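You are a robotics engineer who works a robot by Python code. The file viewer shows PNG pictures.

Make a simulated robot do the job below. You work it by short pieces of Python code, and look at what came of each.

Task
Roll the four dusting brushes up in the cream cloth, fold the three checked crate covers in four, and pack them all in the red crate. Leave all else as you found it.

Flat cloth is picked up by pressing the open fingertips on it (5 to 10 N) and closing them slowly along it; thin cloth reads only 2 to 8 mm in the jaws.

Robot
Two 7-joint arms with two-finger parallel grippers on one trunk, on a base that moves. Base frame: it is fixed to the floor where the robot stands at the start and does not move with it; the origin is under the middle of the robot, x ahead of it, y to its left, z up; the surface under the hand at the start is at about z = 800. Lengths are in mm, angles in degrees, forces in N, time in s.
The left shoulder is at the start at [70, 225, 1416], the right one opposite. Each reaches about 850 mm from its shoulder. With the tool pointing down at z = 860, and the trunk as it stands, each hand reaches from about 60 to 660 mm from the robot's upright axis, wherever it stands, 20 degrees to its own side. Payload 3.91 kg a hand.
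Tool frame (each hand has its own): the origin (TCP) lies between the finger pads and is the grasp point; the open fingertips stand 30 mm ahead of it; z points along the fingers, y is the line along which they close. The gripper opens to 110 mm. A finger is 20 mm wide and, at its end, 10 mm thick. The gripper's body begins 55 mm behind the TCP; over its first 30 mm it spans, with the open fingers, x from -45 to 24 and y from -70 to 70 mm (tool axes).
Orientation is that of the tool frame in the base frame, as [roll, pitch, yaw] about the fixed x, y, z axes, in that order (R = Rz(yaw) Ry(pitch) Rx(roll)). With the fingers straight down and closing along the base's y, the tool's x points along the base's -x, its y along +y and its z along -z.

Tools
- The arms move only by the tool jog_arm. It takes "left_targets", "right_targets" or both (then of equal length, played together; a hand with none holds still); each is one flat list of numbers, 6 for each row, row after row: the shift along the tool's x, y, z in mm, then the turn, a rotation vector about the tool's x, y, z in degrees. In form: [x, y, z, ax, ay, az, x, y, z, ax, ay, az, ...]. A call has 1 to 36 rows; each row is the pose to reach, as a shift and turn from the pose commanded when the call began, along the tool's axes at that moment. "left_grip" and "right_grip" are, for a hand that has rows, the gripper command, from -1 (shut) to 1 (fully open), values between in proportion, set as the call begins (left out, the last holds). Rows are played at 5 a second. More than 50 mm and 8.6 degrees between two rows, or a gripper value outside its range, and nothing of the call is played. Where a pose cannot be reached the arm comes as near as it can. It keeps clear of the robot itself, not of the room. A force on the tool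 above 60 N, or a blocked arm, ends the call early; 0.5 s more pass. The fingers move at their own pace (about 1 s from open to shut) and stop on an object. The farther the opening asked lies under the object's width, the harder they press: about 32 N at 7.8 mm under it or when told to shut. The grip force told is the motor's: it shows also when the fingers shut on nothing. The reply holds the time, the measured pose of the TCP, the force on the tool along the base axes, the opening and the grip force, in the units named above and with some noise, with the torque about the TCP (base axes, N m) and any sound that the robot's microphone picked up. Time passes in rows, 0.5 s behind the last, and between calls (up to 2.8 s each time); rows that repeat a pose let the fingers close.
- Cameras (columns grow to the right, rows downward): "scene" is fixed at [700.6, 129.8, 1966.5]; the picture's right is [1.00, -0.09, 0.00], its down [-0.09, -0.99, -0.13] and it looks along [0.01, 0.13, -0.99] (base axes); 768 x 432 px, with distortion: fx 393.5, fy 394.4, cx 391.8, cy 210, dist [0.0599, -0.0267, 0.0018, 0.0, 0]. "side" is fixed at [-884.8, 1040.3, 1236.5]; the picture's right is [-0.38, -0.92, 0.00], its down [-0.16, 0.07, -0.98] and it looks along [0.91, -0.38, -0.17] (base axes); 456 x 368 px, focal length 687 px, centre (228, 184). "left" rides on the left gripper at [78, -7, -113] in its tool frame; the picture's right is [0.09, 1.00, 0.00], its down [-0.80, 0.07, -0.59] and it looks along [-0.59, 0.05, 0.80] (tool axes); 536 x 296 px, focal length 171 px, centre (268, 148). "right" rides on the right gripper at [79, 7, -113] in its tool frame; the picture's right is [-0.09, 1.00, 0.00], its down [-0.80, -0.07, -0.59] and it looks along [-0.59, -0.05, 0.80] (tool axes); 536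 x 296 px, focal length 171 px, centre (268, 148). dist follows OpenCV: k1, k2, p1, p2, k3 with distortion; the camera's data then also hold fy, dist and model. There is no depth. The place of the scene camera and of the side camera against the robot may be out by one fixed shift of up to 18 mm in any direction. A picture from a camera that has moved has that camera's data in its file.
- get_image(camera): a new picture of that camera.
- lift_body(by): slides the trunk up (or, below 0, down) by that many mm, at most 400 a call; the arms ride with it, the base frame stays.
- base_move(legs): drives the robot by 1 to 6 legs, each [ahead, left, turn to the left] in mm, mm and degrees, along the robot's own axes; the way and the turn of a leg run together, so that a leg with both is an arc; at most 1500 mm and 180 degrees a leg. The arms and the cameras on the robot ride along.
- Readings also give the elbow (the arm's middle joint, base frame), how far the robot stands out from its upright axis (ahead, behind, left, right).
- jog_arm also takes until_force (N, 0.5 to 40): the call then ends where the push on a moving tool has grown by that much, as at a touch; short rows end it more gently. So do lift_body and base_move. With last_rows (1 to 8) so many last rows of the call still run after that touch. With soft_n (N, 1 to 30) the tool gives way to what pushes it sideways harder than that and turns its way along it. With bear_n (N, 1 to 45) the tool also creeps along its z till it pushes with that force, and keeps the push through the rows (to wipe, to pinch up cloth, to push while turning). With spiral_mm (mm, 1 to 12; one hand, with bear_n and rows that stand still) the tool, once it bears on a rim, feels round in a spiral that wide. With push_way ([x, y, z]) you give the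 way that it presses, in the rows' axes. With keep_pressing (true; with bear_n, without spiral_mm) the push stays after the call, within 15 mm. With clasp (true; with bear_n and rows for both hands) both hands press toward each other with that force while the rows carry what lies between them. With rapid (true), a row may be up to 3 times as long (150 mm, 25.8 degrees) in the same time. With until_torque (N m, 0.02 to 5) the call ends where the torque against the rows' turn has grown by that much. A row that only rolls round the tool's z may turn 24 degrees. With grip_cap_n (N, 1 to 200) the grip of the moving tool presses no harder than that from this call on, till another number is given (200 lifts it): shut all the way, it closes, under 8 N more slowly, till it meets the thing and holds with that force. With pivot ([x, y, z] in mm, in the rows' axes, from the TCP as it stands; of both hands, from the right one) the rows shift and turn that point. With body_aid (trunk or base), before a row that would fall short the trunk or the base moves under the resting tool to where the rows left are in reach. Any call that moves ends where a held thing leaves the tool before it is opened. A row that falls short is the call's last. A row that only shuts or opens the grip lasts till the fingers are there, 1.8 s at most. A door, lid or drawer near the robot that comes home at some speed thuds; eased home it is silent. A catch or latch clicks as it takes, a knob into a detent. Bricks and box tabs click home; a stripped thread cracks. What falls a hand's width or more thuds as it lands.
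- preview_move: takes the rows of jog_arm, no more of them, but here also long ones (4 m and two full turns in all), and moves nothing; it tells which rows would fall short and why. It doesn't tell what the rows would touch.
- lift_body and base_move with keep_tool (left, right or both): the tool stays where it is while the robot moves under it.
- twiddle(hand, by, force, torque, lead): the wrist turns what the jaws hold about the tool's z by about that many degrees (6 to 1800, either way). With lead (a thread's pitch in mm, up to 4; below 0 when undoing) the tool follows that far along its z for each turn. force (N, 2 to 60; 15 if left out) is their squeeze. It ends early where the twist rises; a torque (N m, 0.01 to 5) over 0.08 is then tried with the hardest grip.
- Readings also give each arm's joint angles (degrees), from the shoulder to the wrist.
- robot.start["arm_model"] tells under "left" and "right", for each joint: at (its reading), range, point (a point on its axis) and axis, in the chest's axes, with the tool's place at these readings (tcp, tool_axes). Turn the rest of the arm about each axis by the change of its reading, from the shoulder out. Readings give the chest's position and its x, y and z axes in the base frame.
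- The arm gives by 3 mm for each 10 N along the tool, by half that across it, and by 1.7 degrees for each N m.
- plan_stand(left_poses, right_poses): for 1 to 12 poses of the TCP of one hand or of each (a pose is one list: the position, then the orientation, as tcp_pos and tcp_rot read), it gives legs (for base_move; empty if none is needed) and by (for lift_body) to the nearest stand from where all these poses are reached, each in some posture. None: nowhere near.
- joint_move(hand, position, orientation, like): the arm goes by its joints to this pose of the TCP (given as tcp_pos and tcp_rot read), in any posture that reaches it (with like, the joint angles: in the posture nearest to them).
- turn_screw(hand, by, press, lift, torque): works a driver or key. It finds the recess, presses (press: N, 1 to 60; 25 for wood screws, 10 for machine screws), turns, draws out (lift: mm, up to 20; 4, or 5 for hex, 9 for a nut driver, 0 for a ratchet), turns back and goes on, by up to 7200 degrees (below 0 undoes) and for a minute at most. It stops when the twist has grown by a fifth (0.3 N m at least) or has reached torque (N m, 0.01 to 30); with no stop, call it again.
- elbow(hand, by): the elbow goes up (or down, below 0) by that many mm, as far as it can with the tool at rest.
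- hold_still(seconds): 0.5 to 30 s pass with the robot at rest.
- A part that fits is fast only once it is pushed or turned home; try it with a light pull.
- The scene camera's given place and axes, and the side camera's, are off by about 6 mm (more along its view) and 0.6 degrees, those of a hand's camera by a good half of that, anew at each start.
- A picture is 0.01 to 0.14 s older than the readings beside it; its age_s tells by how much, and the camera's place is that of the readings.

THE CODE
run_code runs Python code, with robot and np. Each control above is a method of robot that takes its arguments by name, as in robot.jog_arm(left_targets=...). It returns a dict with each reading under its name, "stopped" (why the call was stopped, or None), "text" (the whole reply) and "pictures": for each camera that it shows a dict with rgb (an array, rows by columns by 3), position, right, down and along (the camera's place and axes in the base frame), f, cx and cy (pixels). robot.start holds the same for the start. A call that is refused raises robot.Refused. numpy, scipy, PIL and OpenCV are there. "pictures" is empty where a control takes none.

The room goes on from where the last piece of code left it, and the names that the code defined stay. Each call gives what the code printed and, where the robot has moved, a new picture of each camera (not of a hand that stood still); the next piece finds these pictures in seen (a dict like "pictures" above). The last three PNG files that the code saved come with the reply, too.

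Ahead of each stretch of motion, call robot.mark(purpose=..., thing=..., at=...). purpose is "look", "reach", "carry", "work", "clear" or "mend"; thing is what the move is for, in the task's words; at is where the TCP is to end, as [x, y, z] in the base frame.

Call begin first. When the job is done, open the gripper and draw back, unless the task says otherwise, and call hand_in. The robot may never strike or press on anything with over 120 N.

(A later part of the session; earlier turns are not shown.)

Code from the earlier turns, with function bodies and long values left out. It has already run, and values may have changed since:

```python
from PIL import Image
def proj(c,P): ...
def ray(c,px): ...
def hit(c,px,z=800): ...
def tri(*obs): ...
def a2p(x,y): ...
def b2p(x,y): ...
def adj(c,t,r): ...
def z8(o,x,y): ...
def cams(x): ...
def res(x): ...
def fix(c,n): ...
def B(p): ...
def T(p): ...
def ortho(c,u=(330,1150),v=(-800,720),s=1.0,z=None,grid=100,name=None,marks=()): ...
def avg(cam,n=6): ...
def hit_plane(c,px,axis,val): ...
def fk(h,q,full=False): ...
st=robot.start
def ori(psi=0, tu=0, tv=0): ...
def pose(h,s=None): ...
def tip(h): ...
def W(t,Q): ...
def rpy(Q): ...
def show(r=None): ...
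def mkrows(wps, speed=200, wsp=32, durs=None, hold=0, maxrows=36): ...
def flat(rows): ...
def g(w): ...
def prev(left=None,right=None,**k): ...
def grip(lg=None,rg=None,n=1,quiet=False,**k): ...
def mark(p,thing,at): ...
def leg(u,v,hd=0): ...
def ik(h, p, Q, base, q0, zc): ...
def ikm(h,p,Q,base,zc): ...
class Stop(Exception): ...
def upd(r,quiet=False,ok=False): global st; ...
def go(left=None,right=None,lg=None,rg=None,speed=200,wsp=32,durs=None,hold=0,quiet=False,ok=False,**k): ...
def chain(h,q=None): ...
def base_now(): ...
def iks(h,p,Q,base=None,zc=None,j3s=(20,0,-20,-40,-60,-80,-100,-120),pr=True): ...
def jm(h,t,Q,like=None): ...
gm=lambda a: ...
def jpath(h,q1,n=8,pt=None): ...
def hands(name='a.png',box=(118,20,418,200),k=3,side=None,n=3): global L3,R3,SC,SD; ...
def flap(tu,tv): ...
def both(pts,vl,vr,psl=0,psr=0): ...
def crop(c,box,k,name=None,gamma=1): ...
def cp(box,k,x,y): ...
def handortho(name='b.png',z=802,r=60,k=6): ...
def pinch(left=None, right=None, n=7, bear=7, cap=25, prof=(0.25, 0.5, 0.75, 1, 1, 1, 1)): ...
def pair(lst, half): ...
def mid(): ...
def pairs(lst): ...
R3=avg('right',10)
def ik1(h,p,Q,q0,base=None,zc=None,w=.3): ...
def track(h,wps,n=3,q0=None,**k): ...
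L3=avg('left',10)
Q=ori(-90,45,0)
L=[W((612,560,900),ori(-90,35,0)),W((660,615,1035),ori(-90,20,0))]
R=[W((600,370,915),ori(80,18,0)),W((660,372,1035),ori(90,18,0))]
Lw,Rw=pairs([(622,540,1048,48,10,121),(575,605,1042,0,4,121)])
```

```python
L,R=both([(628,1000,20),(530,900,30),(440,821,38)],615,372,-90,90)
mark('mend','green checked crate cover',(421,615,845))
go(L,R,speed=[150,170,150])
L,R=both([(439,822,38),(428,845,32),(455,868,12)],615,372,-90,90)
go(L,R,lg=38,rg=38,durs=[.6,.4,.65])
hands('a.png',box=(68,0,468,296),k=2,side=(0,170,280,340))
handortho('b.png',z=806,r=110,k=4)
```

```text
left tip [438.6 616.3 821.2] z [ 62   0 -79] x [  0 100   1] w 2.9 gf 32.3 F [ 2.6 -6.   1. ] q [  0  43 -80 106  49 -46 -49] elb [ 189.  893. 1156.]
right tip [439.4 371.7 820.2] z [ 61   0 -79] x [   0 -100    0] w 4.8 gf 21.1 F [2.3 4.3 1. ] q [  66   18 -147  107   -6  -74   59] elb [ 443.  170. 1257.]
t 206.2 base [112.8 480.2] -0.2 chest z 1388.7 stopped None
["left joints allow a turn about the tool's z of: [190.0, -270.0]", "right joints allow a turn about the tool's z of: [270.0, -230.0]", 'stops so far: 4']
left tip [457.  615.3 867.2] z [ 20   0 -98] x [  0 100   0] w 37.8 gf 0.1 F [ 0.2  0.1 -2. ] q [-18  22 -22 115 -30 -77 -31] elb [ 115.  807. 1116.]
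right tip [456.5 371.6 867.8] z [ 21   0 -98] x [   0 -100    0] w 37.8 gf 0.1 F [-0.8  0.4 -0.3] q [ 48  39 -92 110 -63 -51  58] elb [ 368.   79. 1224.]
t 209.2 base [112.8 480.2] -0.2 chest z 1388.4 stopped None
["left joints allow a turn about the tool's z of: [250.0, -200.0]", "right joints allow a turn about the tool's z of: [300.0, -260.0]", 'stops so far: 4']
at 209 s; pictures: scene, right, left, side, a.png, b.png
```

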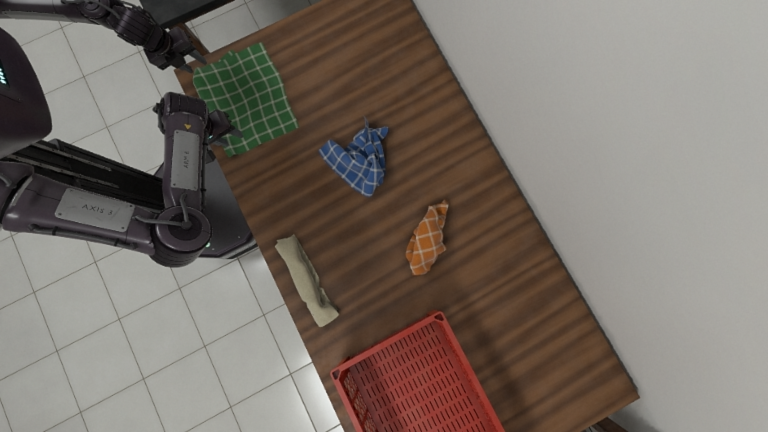

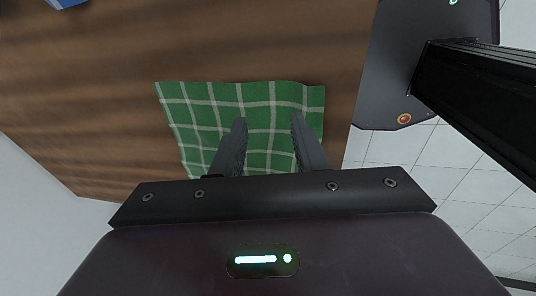

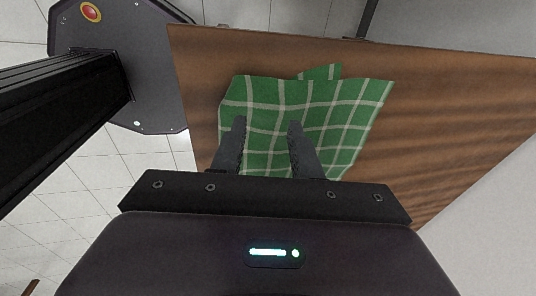

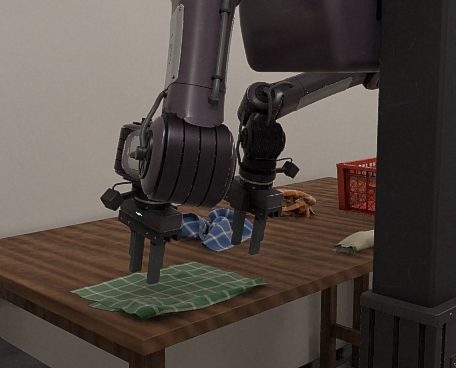

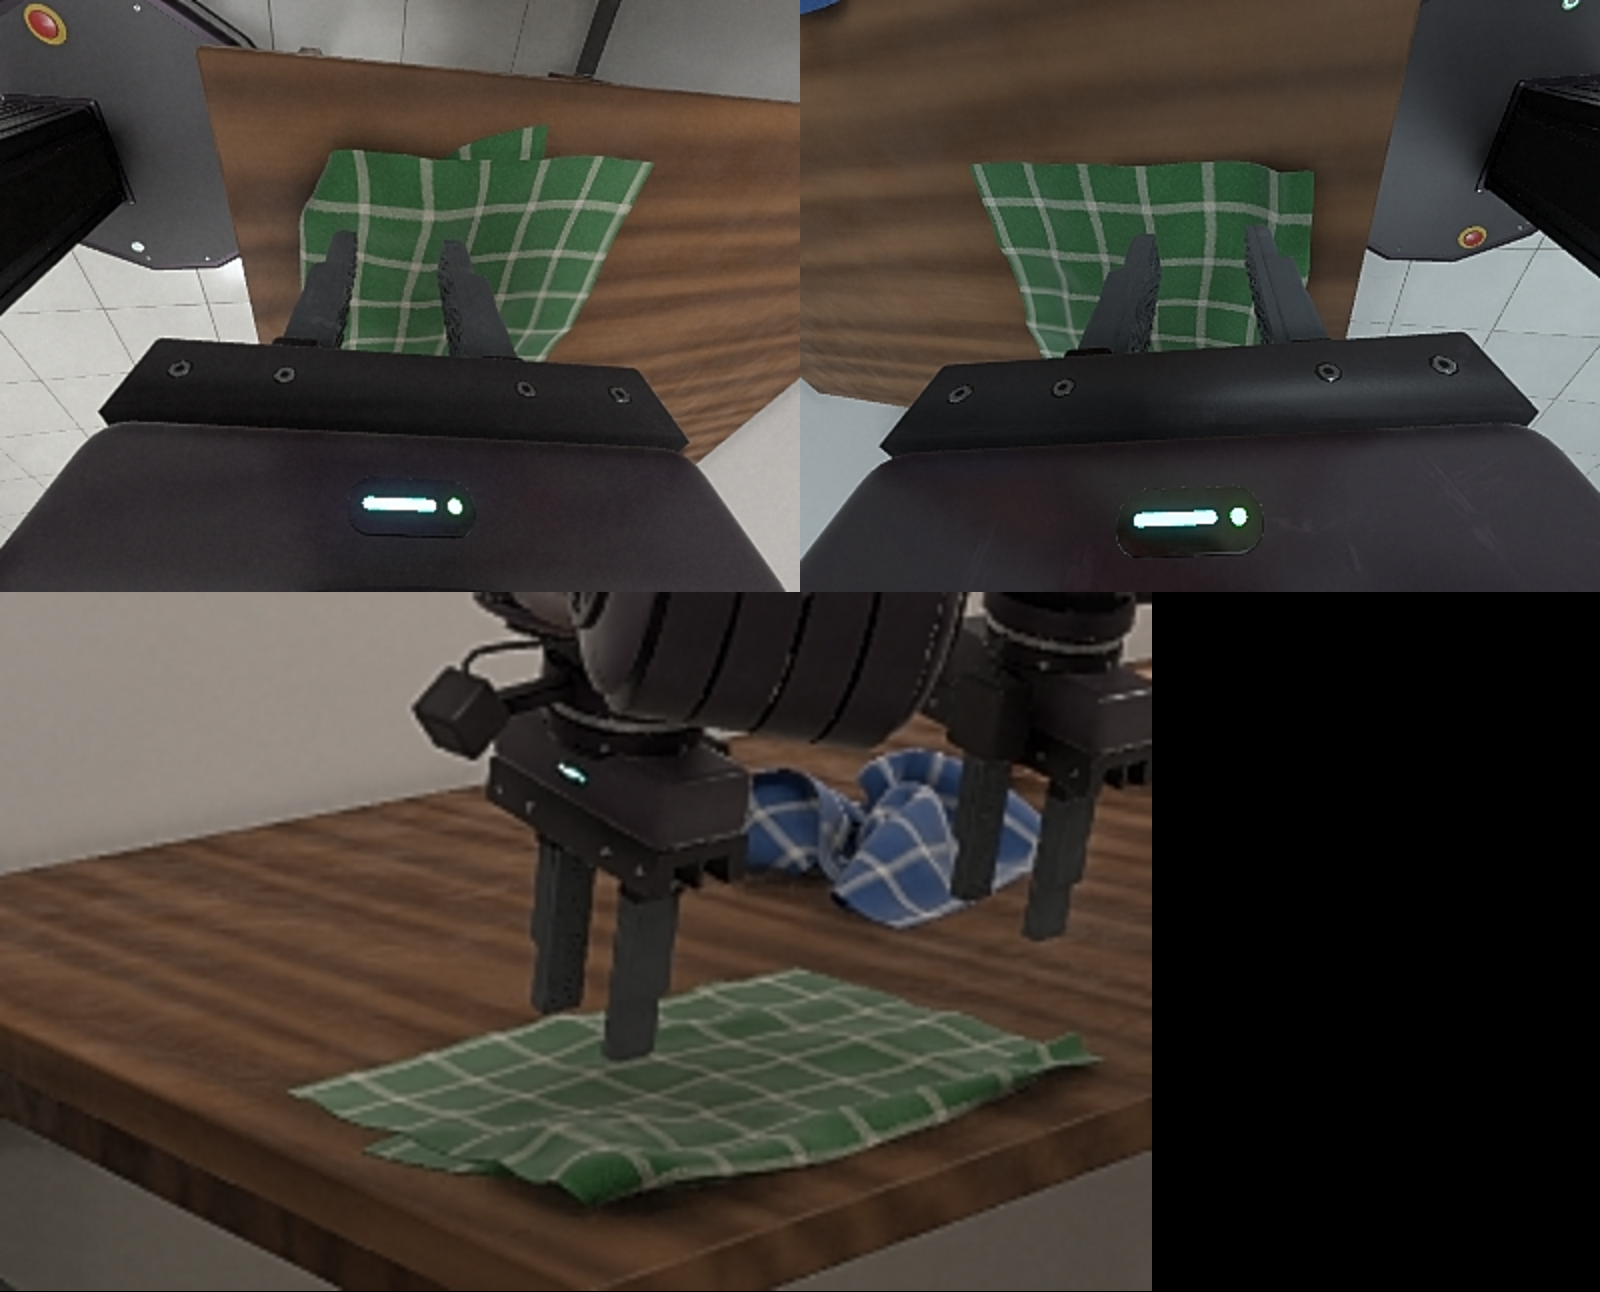

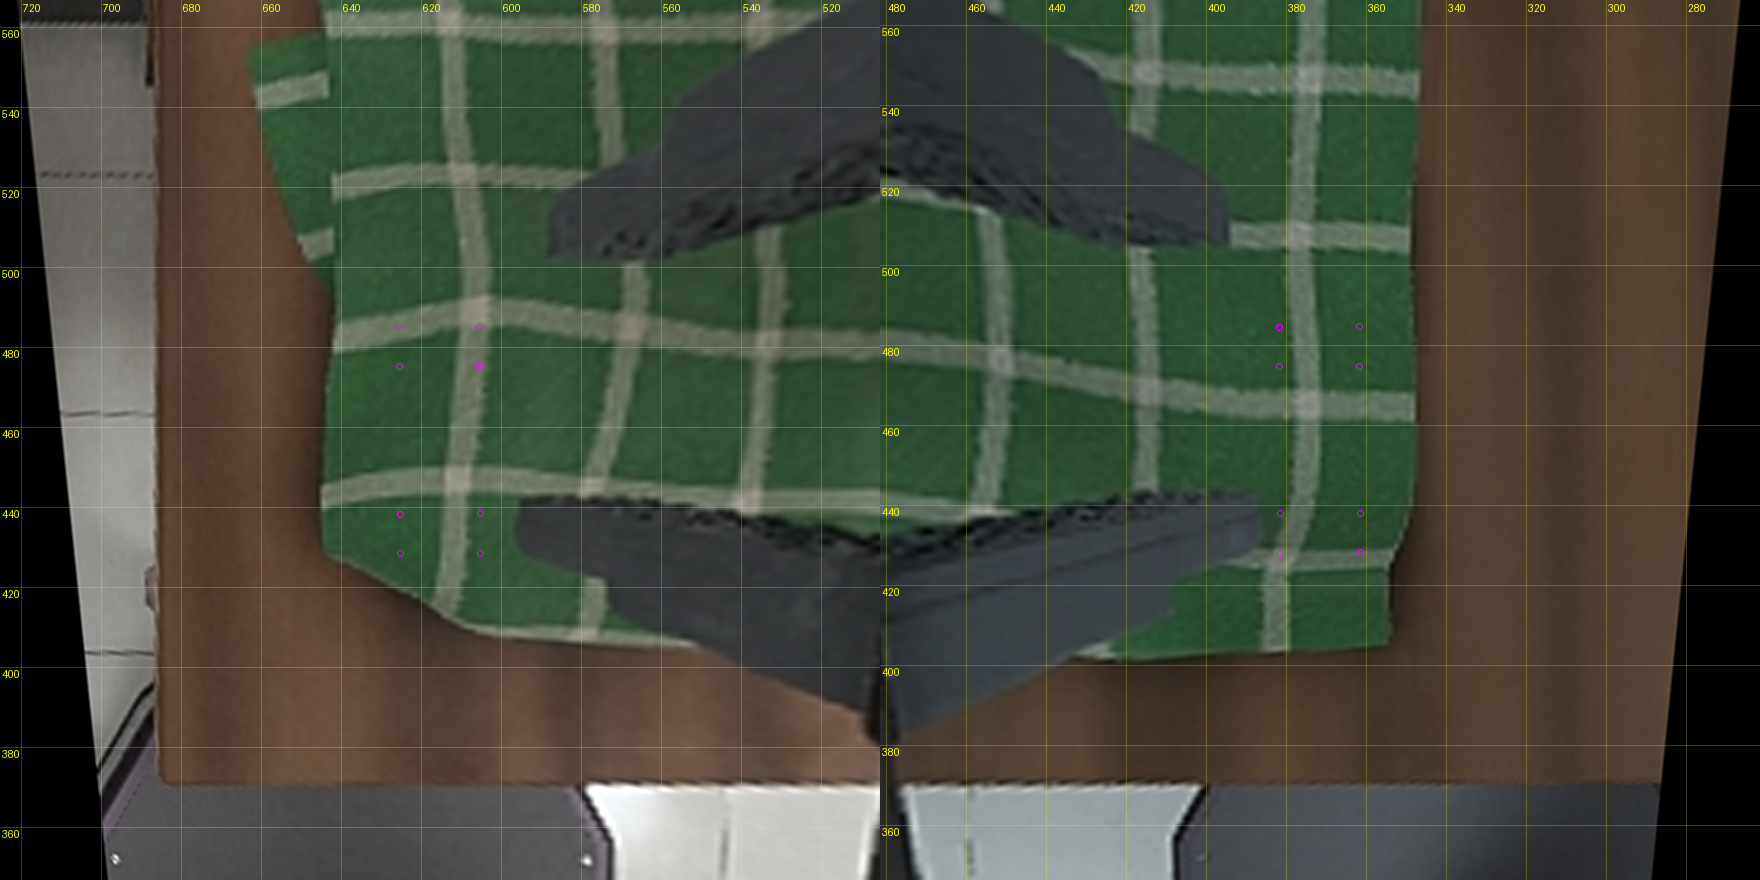

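```python
mark('mend','green checked crate cover',(448,627,831))
L=[W((448,626,826),ori(-90,2,0)),W((448,627,800.9),ori(-90,0,0))]
R=[W((433,365,826),ori(90,2,0)),W((431,364,800.4),ori(90,0,0))]
go(L,R,speed=[110,45],quiet=True)
pinch(left=(-18,0),right=(-18,0))
hands('a.png',side=(40,220,280,330))
```

```text
left tip [431.3 625.7 804.2] z [   0    0 -100] x [  0 100   0] w 4.8 gf 25.6 F [ 3.2 -2.7 10. ] q [-18  11 -14 101 -37 -79 -37] elb [ 116.  757. 1101.]
right tip [413.5 365.1 802.2] z [   1    0 -100] x [   0 -100    0] w 10.6 gf 21.4 F [2.  0.8 7. ] q [ 43  36 -93  98 -59 -41  51] elb [ 358.   92. 1201.]
t 212.7 base [112.8 480.2] -0.2 chest z 1388.5 stopped None
["left joints allow a turn about the tool's z of: [250.0, -190.0]", "right joints allow a turn about the tool's z of: [300.0, -250.0]", 'stops so far: 4']
at 213 s; pictures: scene, right, left, side, a.png
```

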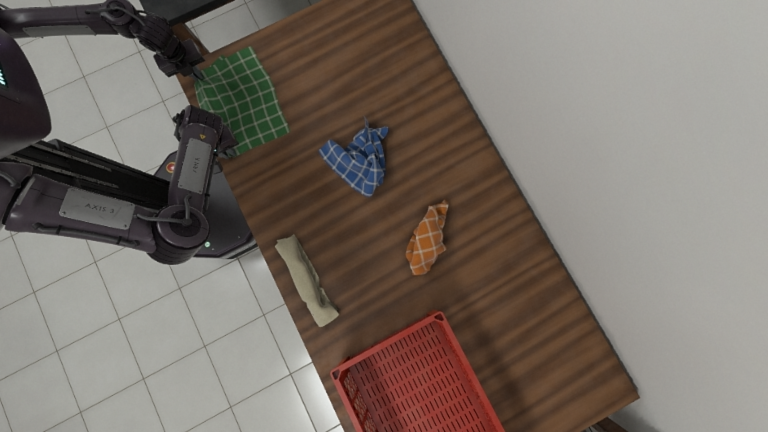

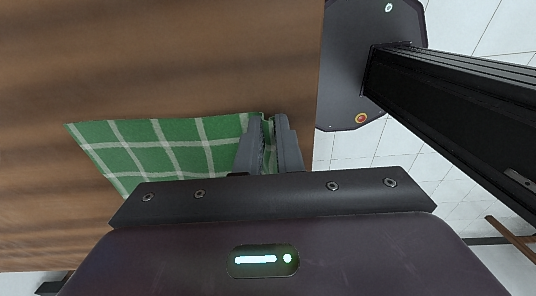

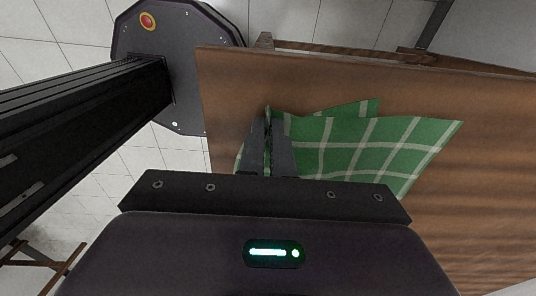

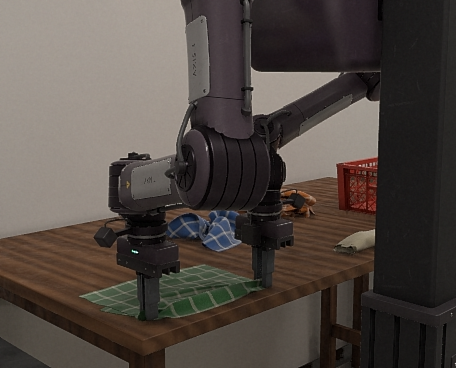

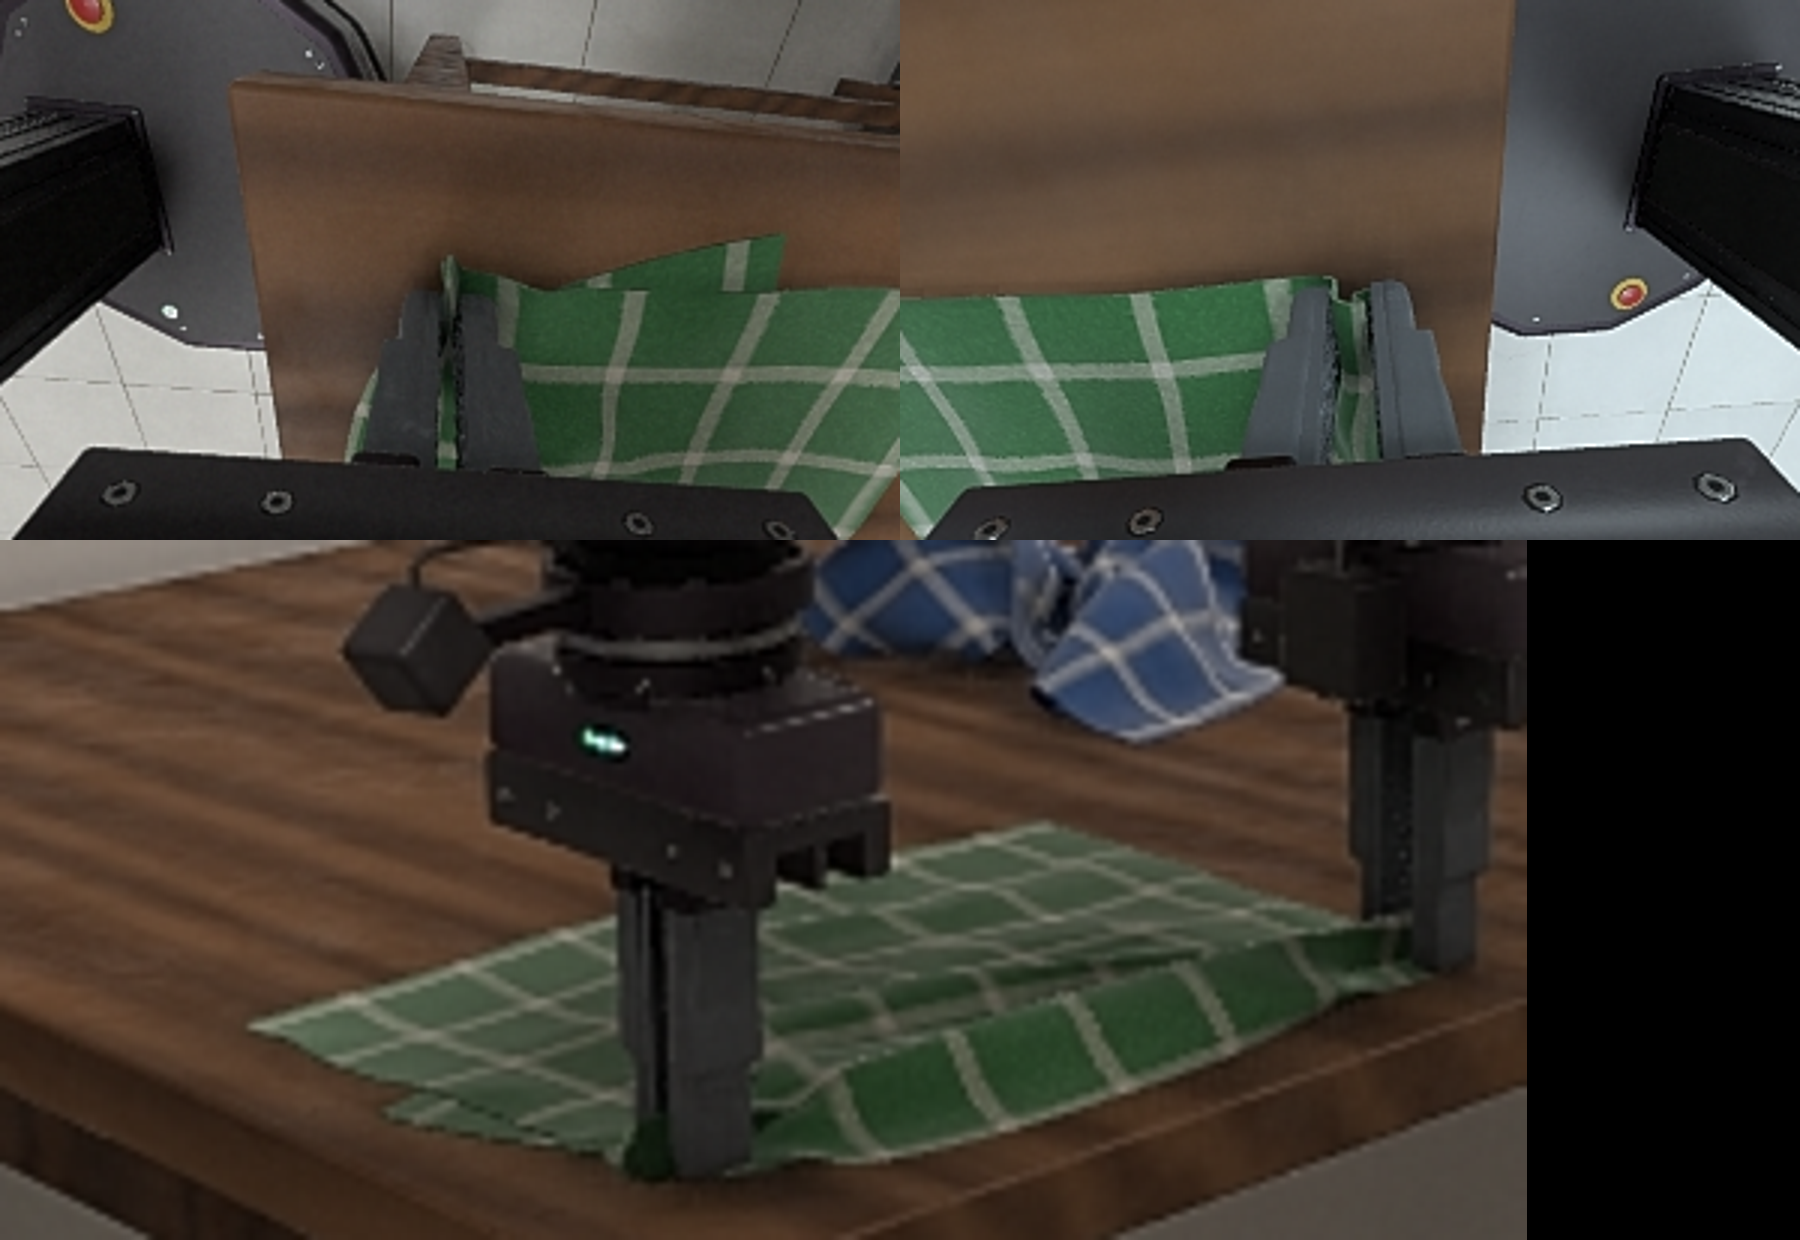

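```python
print('bottom corner',T(hit(L3,(118+785/3,20+237/3),802)),'top corner L',T(hit(L3,(463,121),806)),'top corner R',T(hit(R3,(65,124),806)))
R3=avg('right',10);L3=avg('left',10)
I=Image.new('RGB',(1800,900))
I.paste(crop(L3,(225,95,315,185),10,gamma=.6),(0,0));I.paste(crop(R3,(225,95,315,185),10,gamma=.6),(900,0));I.save('a.png')
```

```text
bottom corner [526.2 659.1 802. ] top corner L [610.  647.2 806. ] top corner R [600.3 345.  806. ]
at 213 s; pictures: a.png
```

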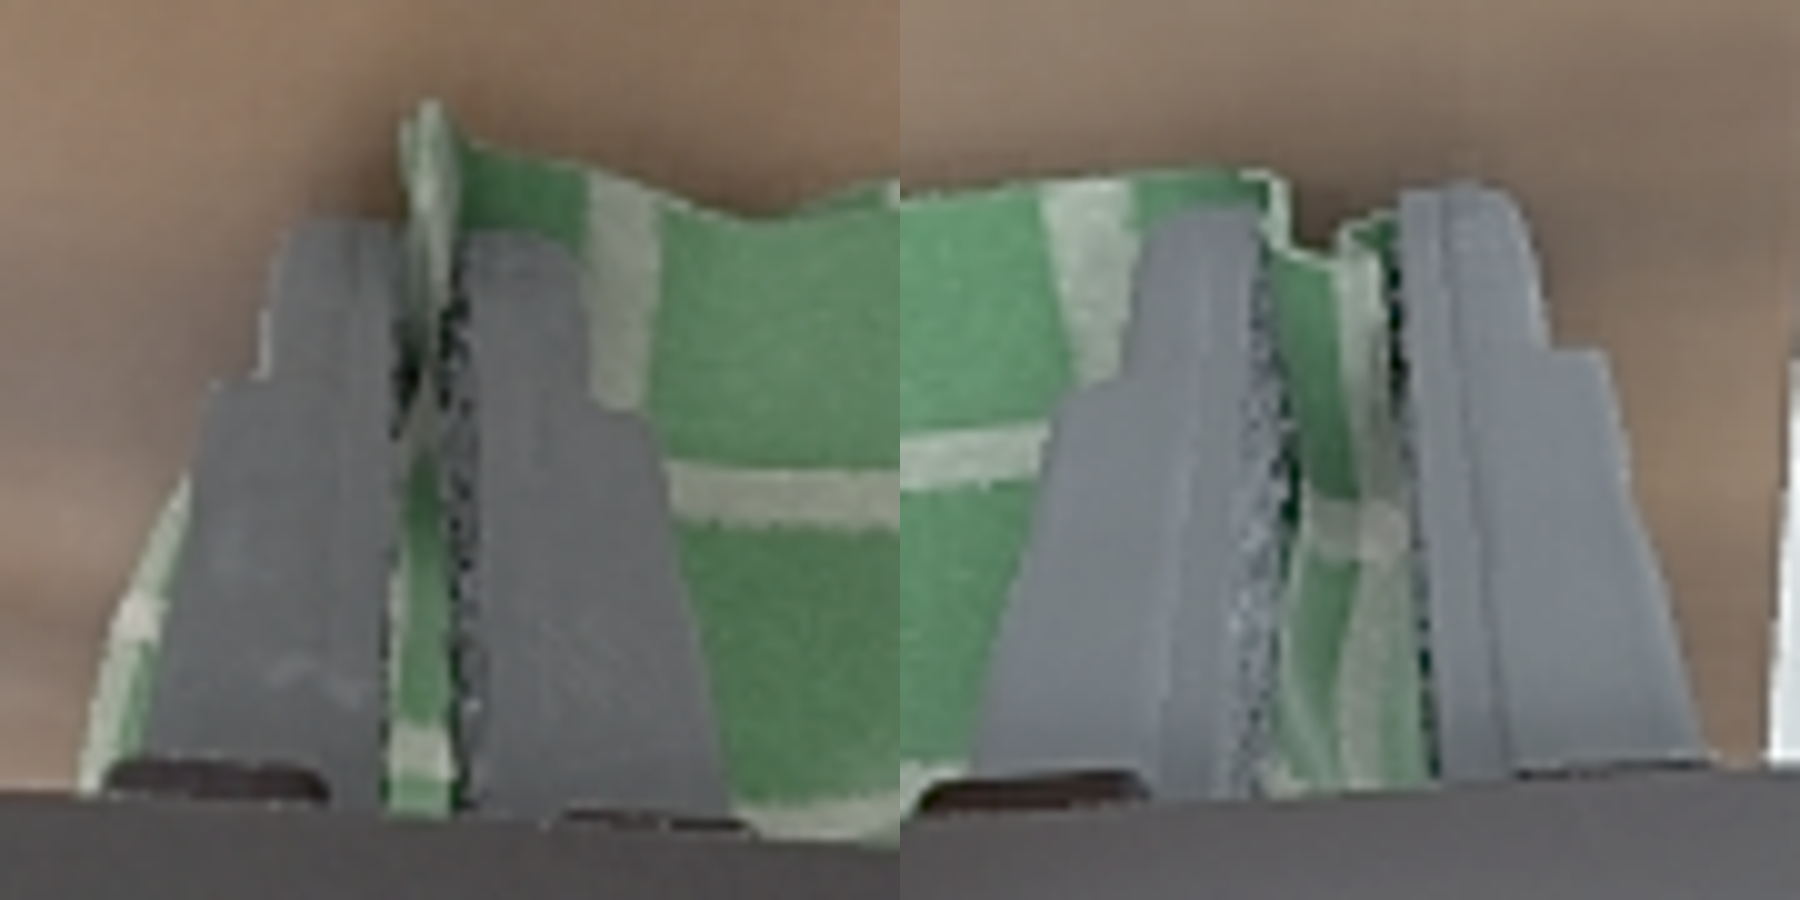

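```python
mark('mend','green checked crate cover',(597,620,865))
L=[W((431,626,808),ori(-90,0,0)),W((450,626,850),ori(-85,5,0)),W((597,620,838),ori(0,4,0))]
R=[W((413,365,806),ori(90,0,0)),W((432,365,850),ori(85,5,0)),W((587,372,838),ori(0,4,0))]
go(L,R,lg=38,rg=38,durs=[.6,.45,2.2])
hands('a.png',box=(68,0,468,296),k=2,side=(0,170,280,340))
handortho('b.png',z=803,r=70,k=6)
```

```text
left tip [595.6 621.3 834.1] z [   7    1 -100] x [-100    0   -7] w 37.6 gf 0.0 F [ 1.7 -0.1 -1.1] q [  4   0 -14  84   5 -84   9] elb [ 227.  698. 1091.]
right tip [587.  371.  833.7] z [   6    0 -100] x [-100    0   -6] w 38.3 gf 0.1 F [-0.4  1.1  0.4] q [ 42  24 -67  72 -70 -42 121] elb [ 382.  149. 1185.]
t 219.5 base [112.8 480.2] -0.2 chest z 1388.2 stopped None
["left joints allow a turn about the tool's z of: [330.0, -90.0]", "right joints allow a turn about the tool's z of: [200.0, -340.0]", 'stops so far: 4']
at 220 s; pictures: scene, right, left, side, a.png, b.png
```

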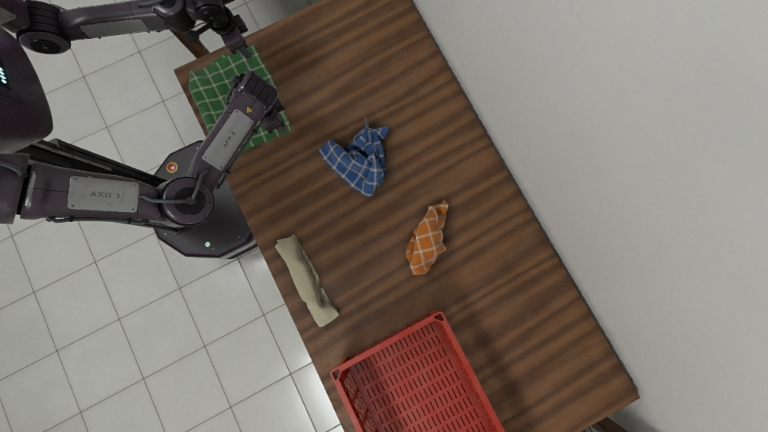

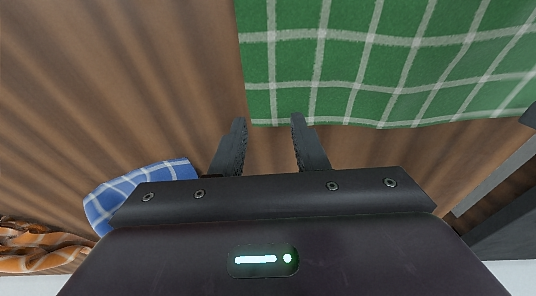

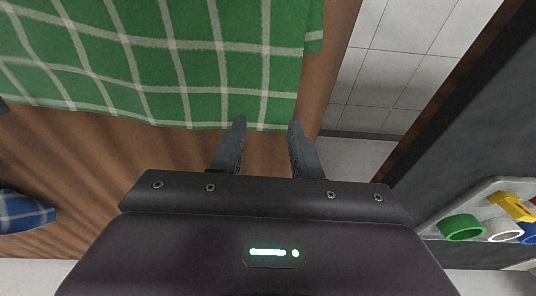

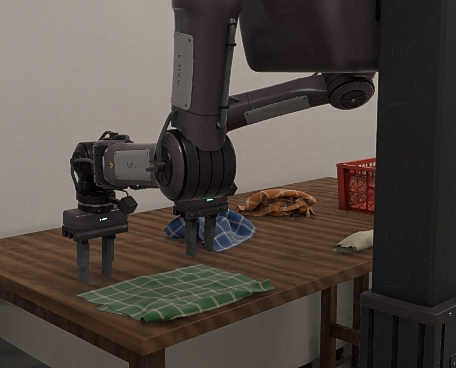

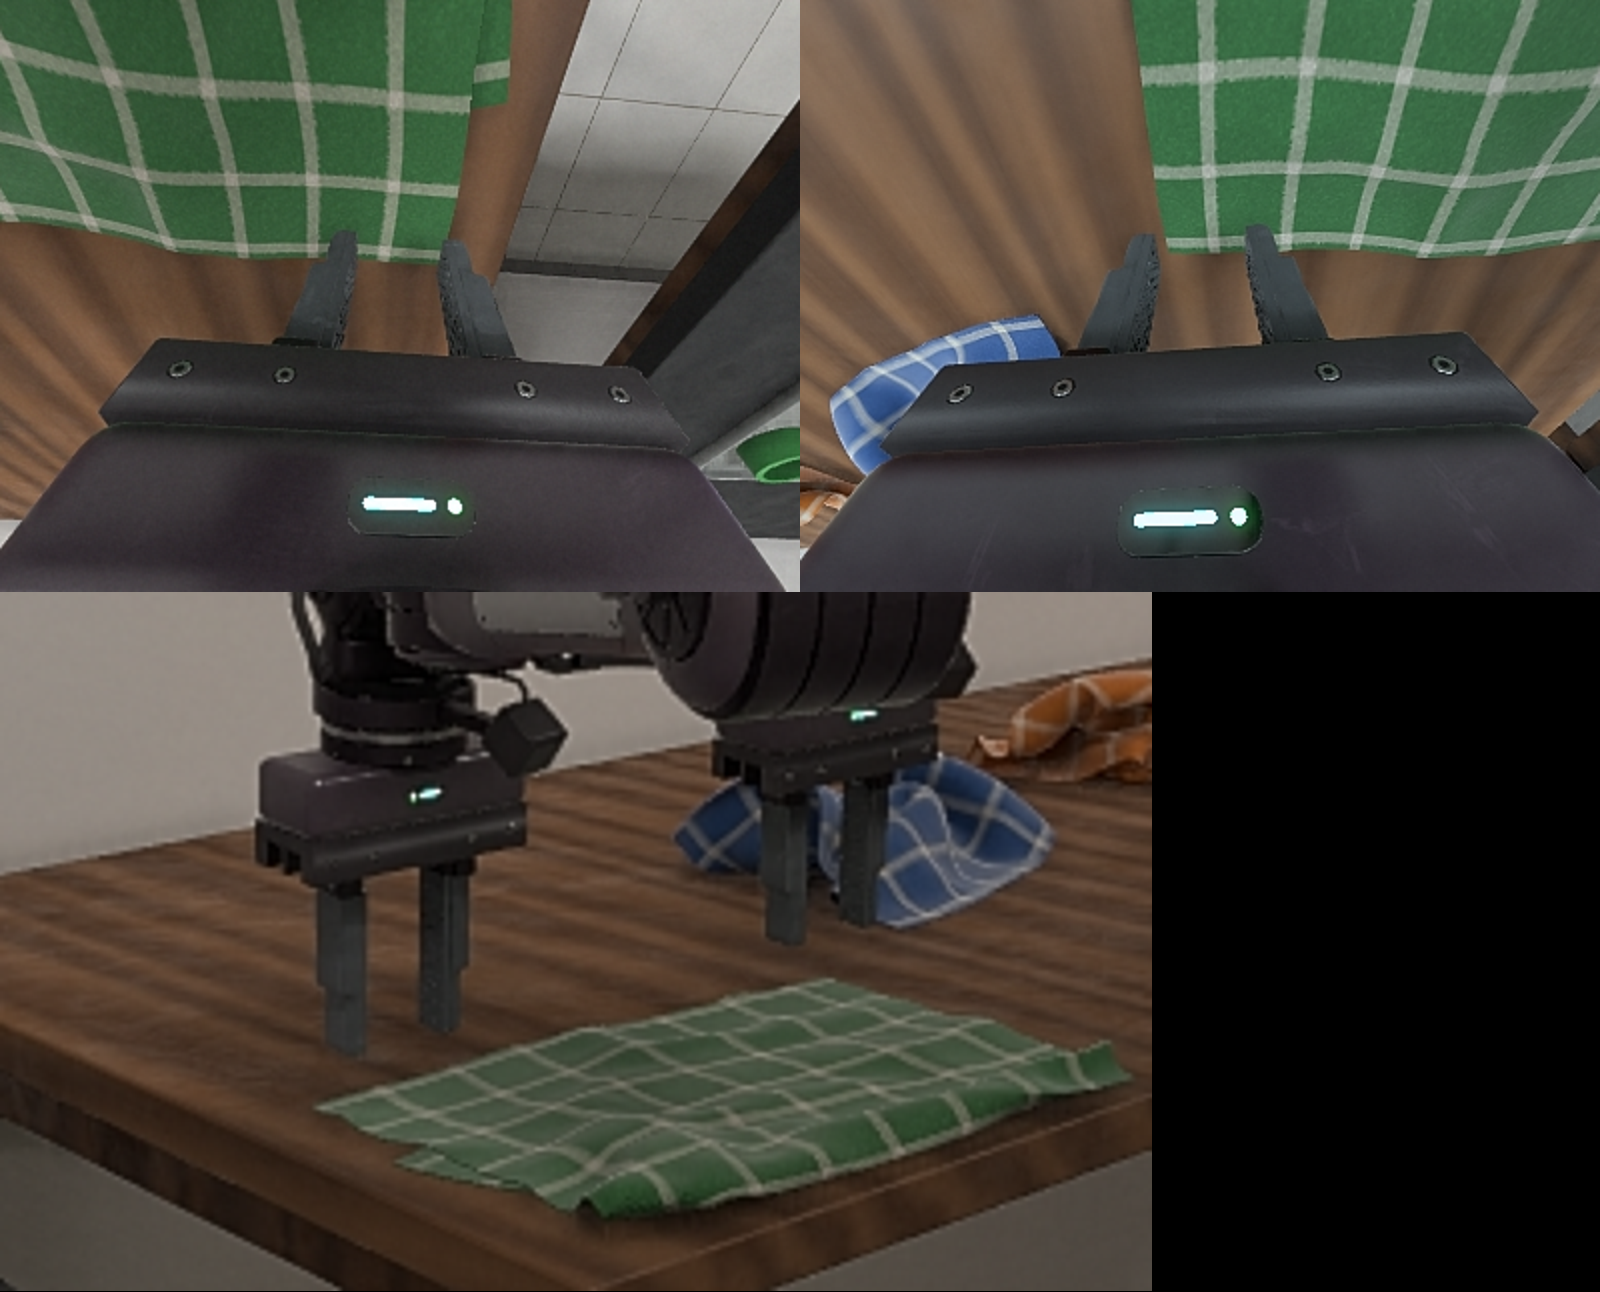

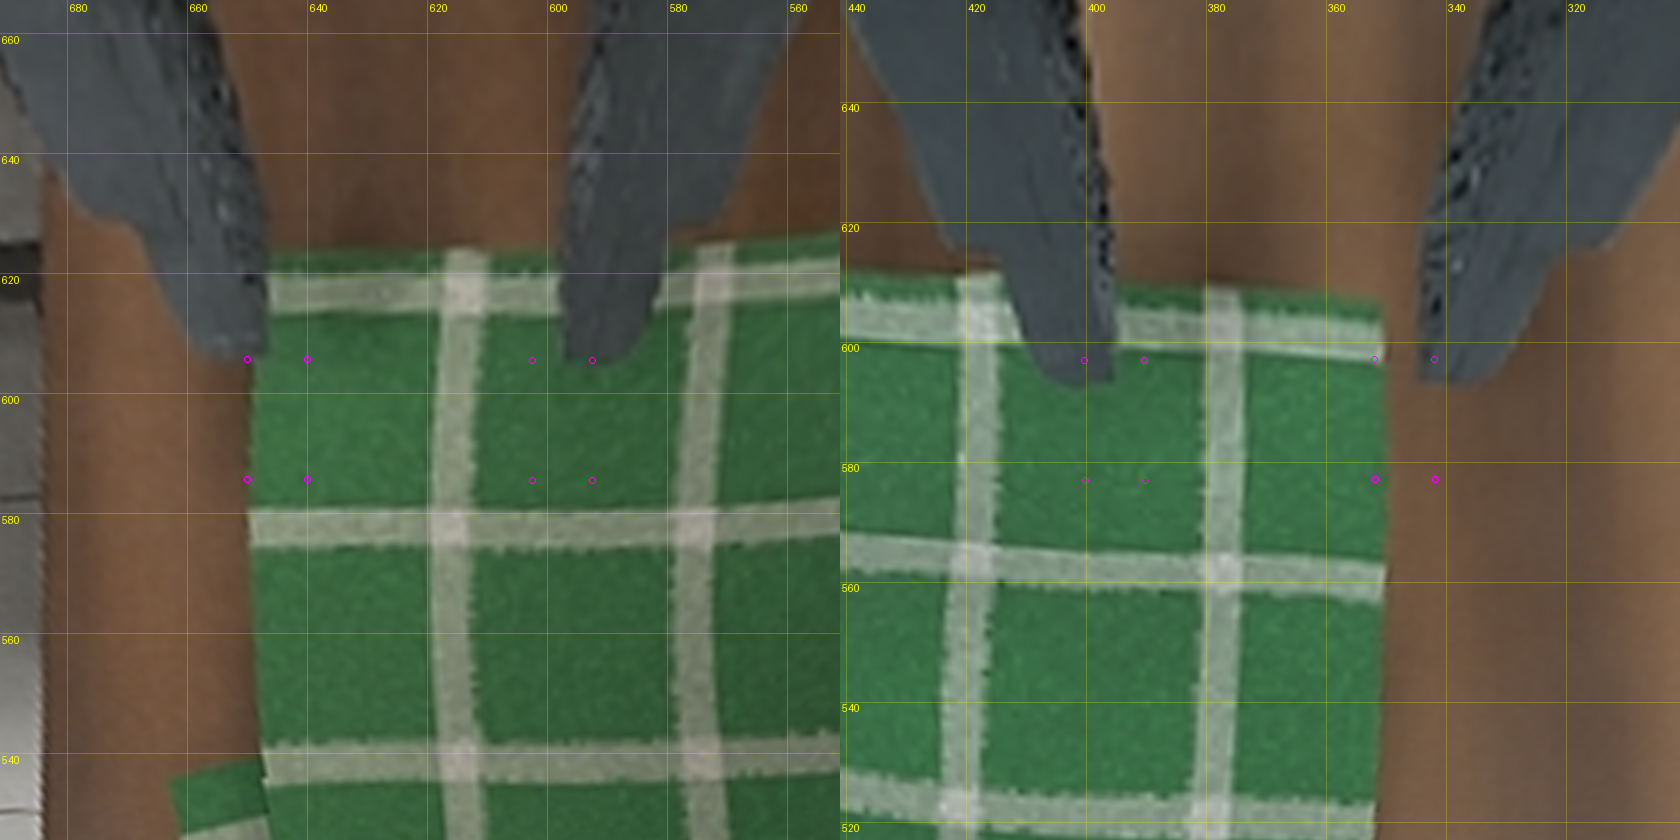

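```python
mark('mend','green checked crate cover',(611,623,830))
L=[W((610,623,815),ori(0,1,0)),W((611,623,799.8),ori(0,0,0))]
R=[W((595,377,815),ori(-3,1,0)),W((595,377,799.3),ori(-3,0,0))]
go(L,R,speed=[70,40],quiet=True)
pinch(left=(0,-18),right=(1,18))
hands('a.png',side=(40,220,280,330))
```

```text
left tip [612.3 605.4 802.7] z [   1    0 -100] x [-100    0   -1] w 0.0 gf 3.1 F [0.2 0.6 7.1] q [ 11  -3 -13  70   4 -80   9] elb [ 263.  682. 1099.]
right tip [596.6 396.  801.4] z [   0   -1 -100] x [-100    5    0] w 2.4 gf 32.1 F [-1.3 -2.5  8.6] q [ 44  14 -67  56 -66 -40 116] elb [ 396.  197. 1181.]
t 223.0 base [112.8 480.2] -0.2 chest z 1388.4 stopped None
["left joints allow a turn about the tool's z of: [330.0, -50.0]", "right joints allow a turn about the tool's z of: [170.0, -340.0]", 'stops so far: 4']
at 223 s; pictures: scene, right, left, side, a.png
```

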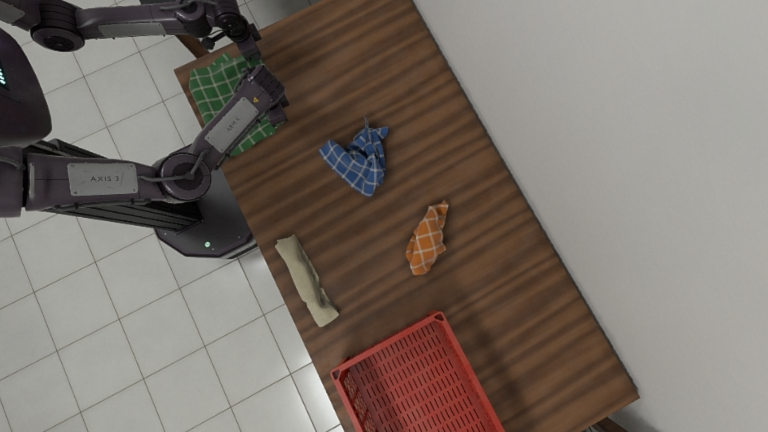

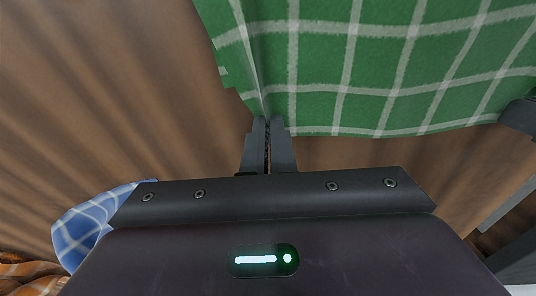

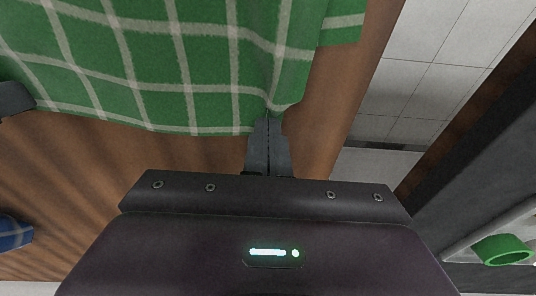

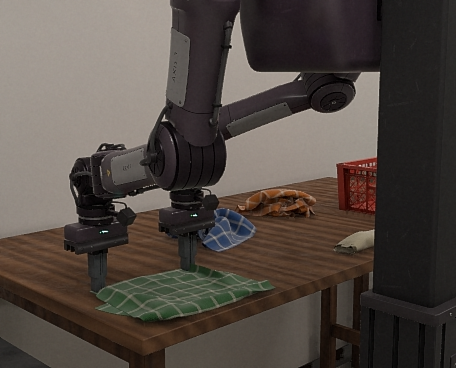

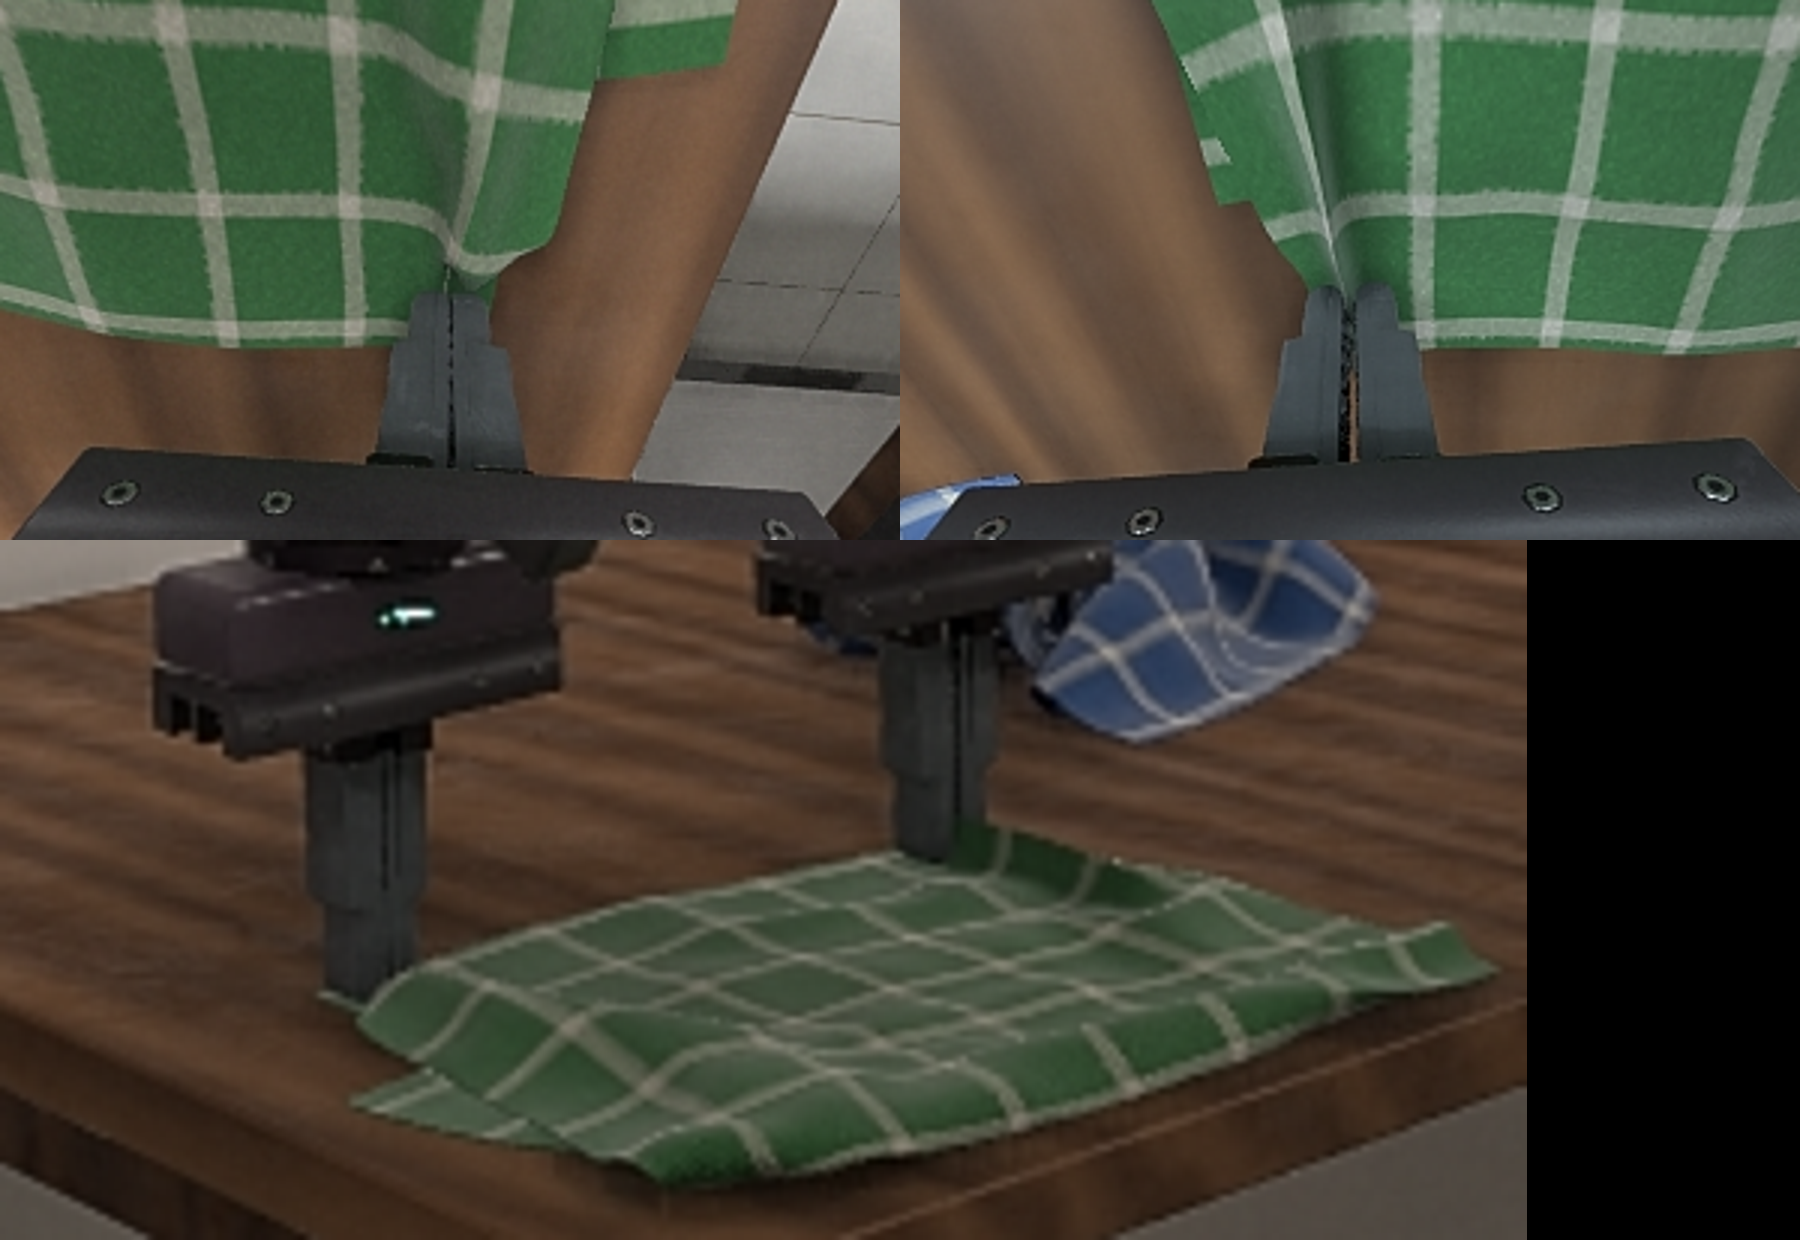

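```python
mark('mend','green checked crate cover',(608,618,848))
go([W((612,606,812),ori(0,0,0)),W((608,618,820),ori(0,0,0))],lg=42,durs=[.35,.45])
hands('a.png',side=(40,220,280,330))
handortho('b.png',z=803,r=60,k=7)
```

```text
left tip [607.  618.  815.7] z [  -1    0 -100] x [-100    0    1] w 41.8 gf 0.2 F [ 0.9 -1.1 -1.6] q [ 10  -3 -11  74   4 -84   8] elb [ 257.  685. 1097.]
right tip [596.9 396.  801.4] z [   0   -1 -100] x [-100    5    0] w 2.4 gf 32.0 F [-2.  -2.5  9. ] q [ 44  14 -67  56 -66 -40 116] elb [ 396.  197. 1180.]
t 224.8 base [112.8 480.2] -0.2 chest z 1388.3 stopped None
["left joints allow a turn about the tool's z of: [330.0, -70.0]", 'stops so far: 4']
at 225 s; pictures: scene, left, side, a.png, b.png
```

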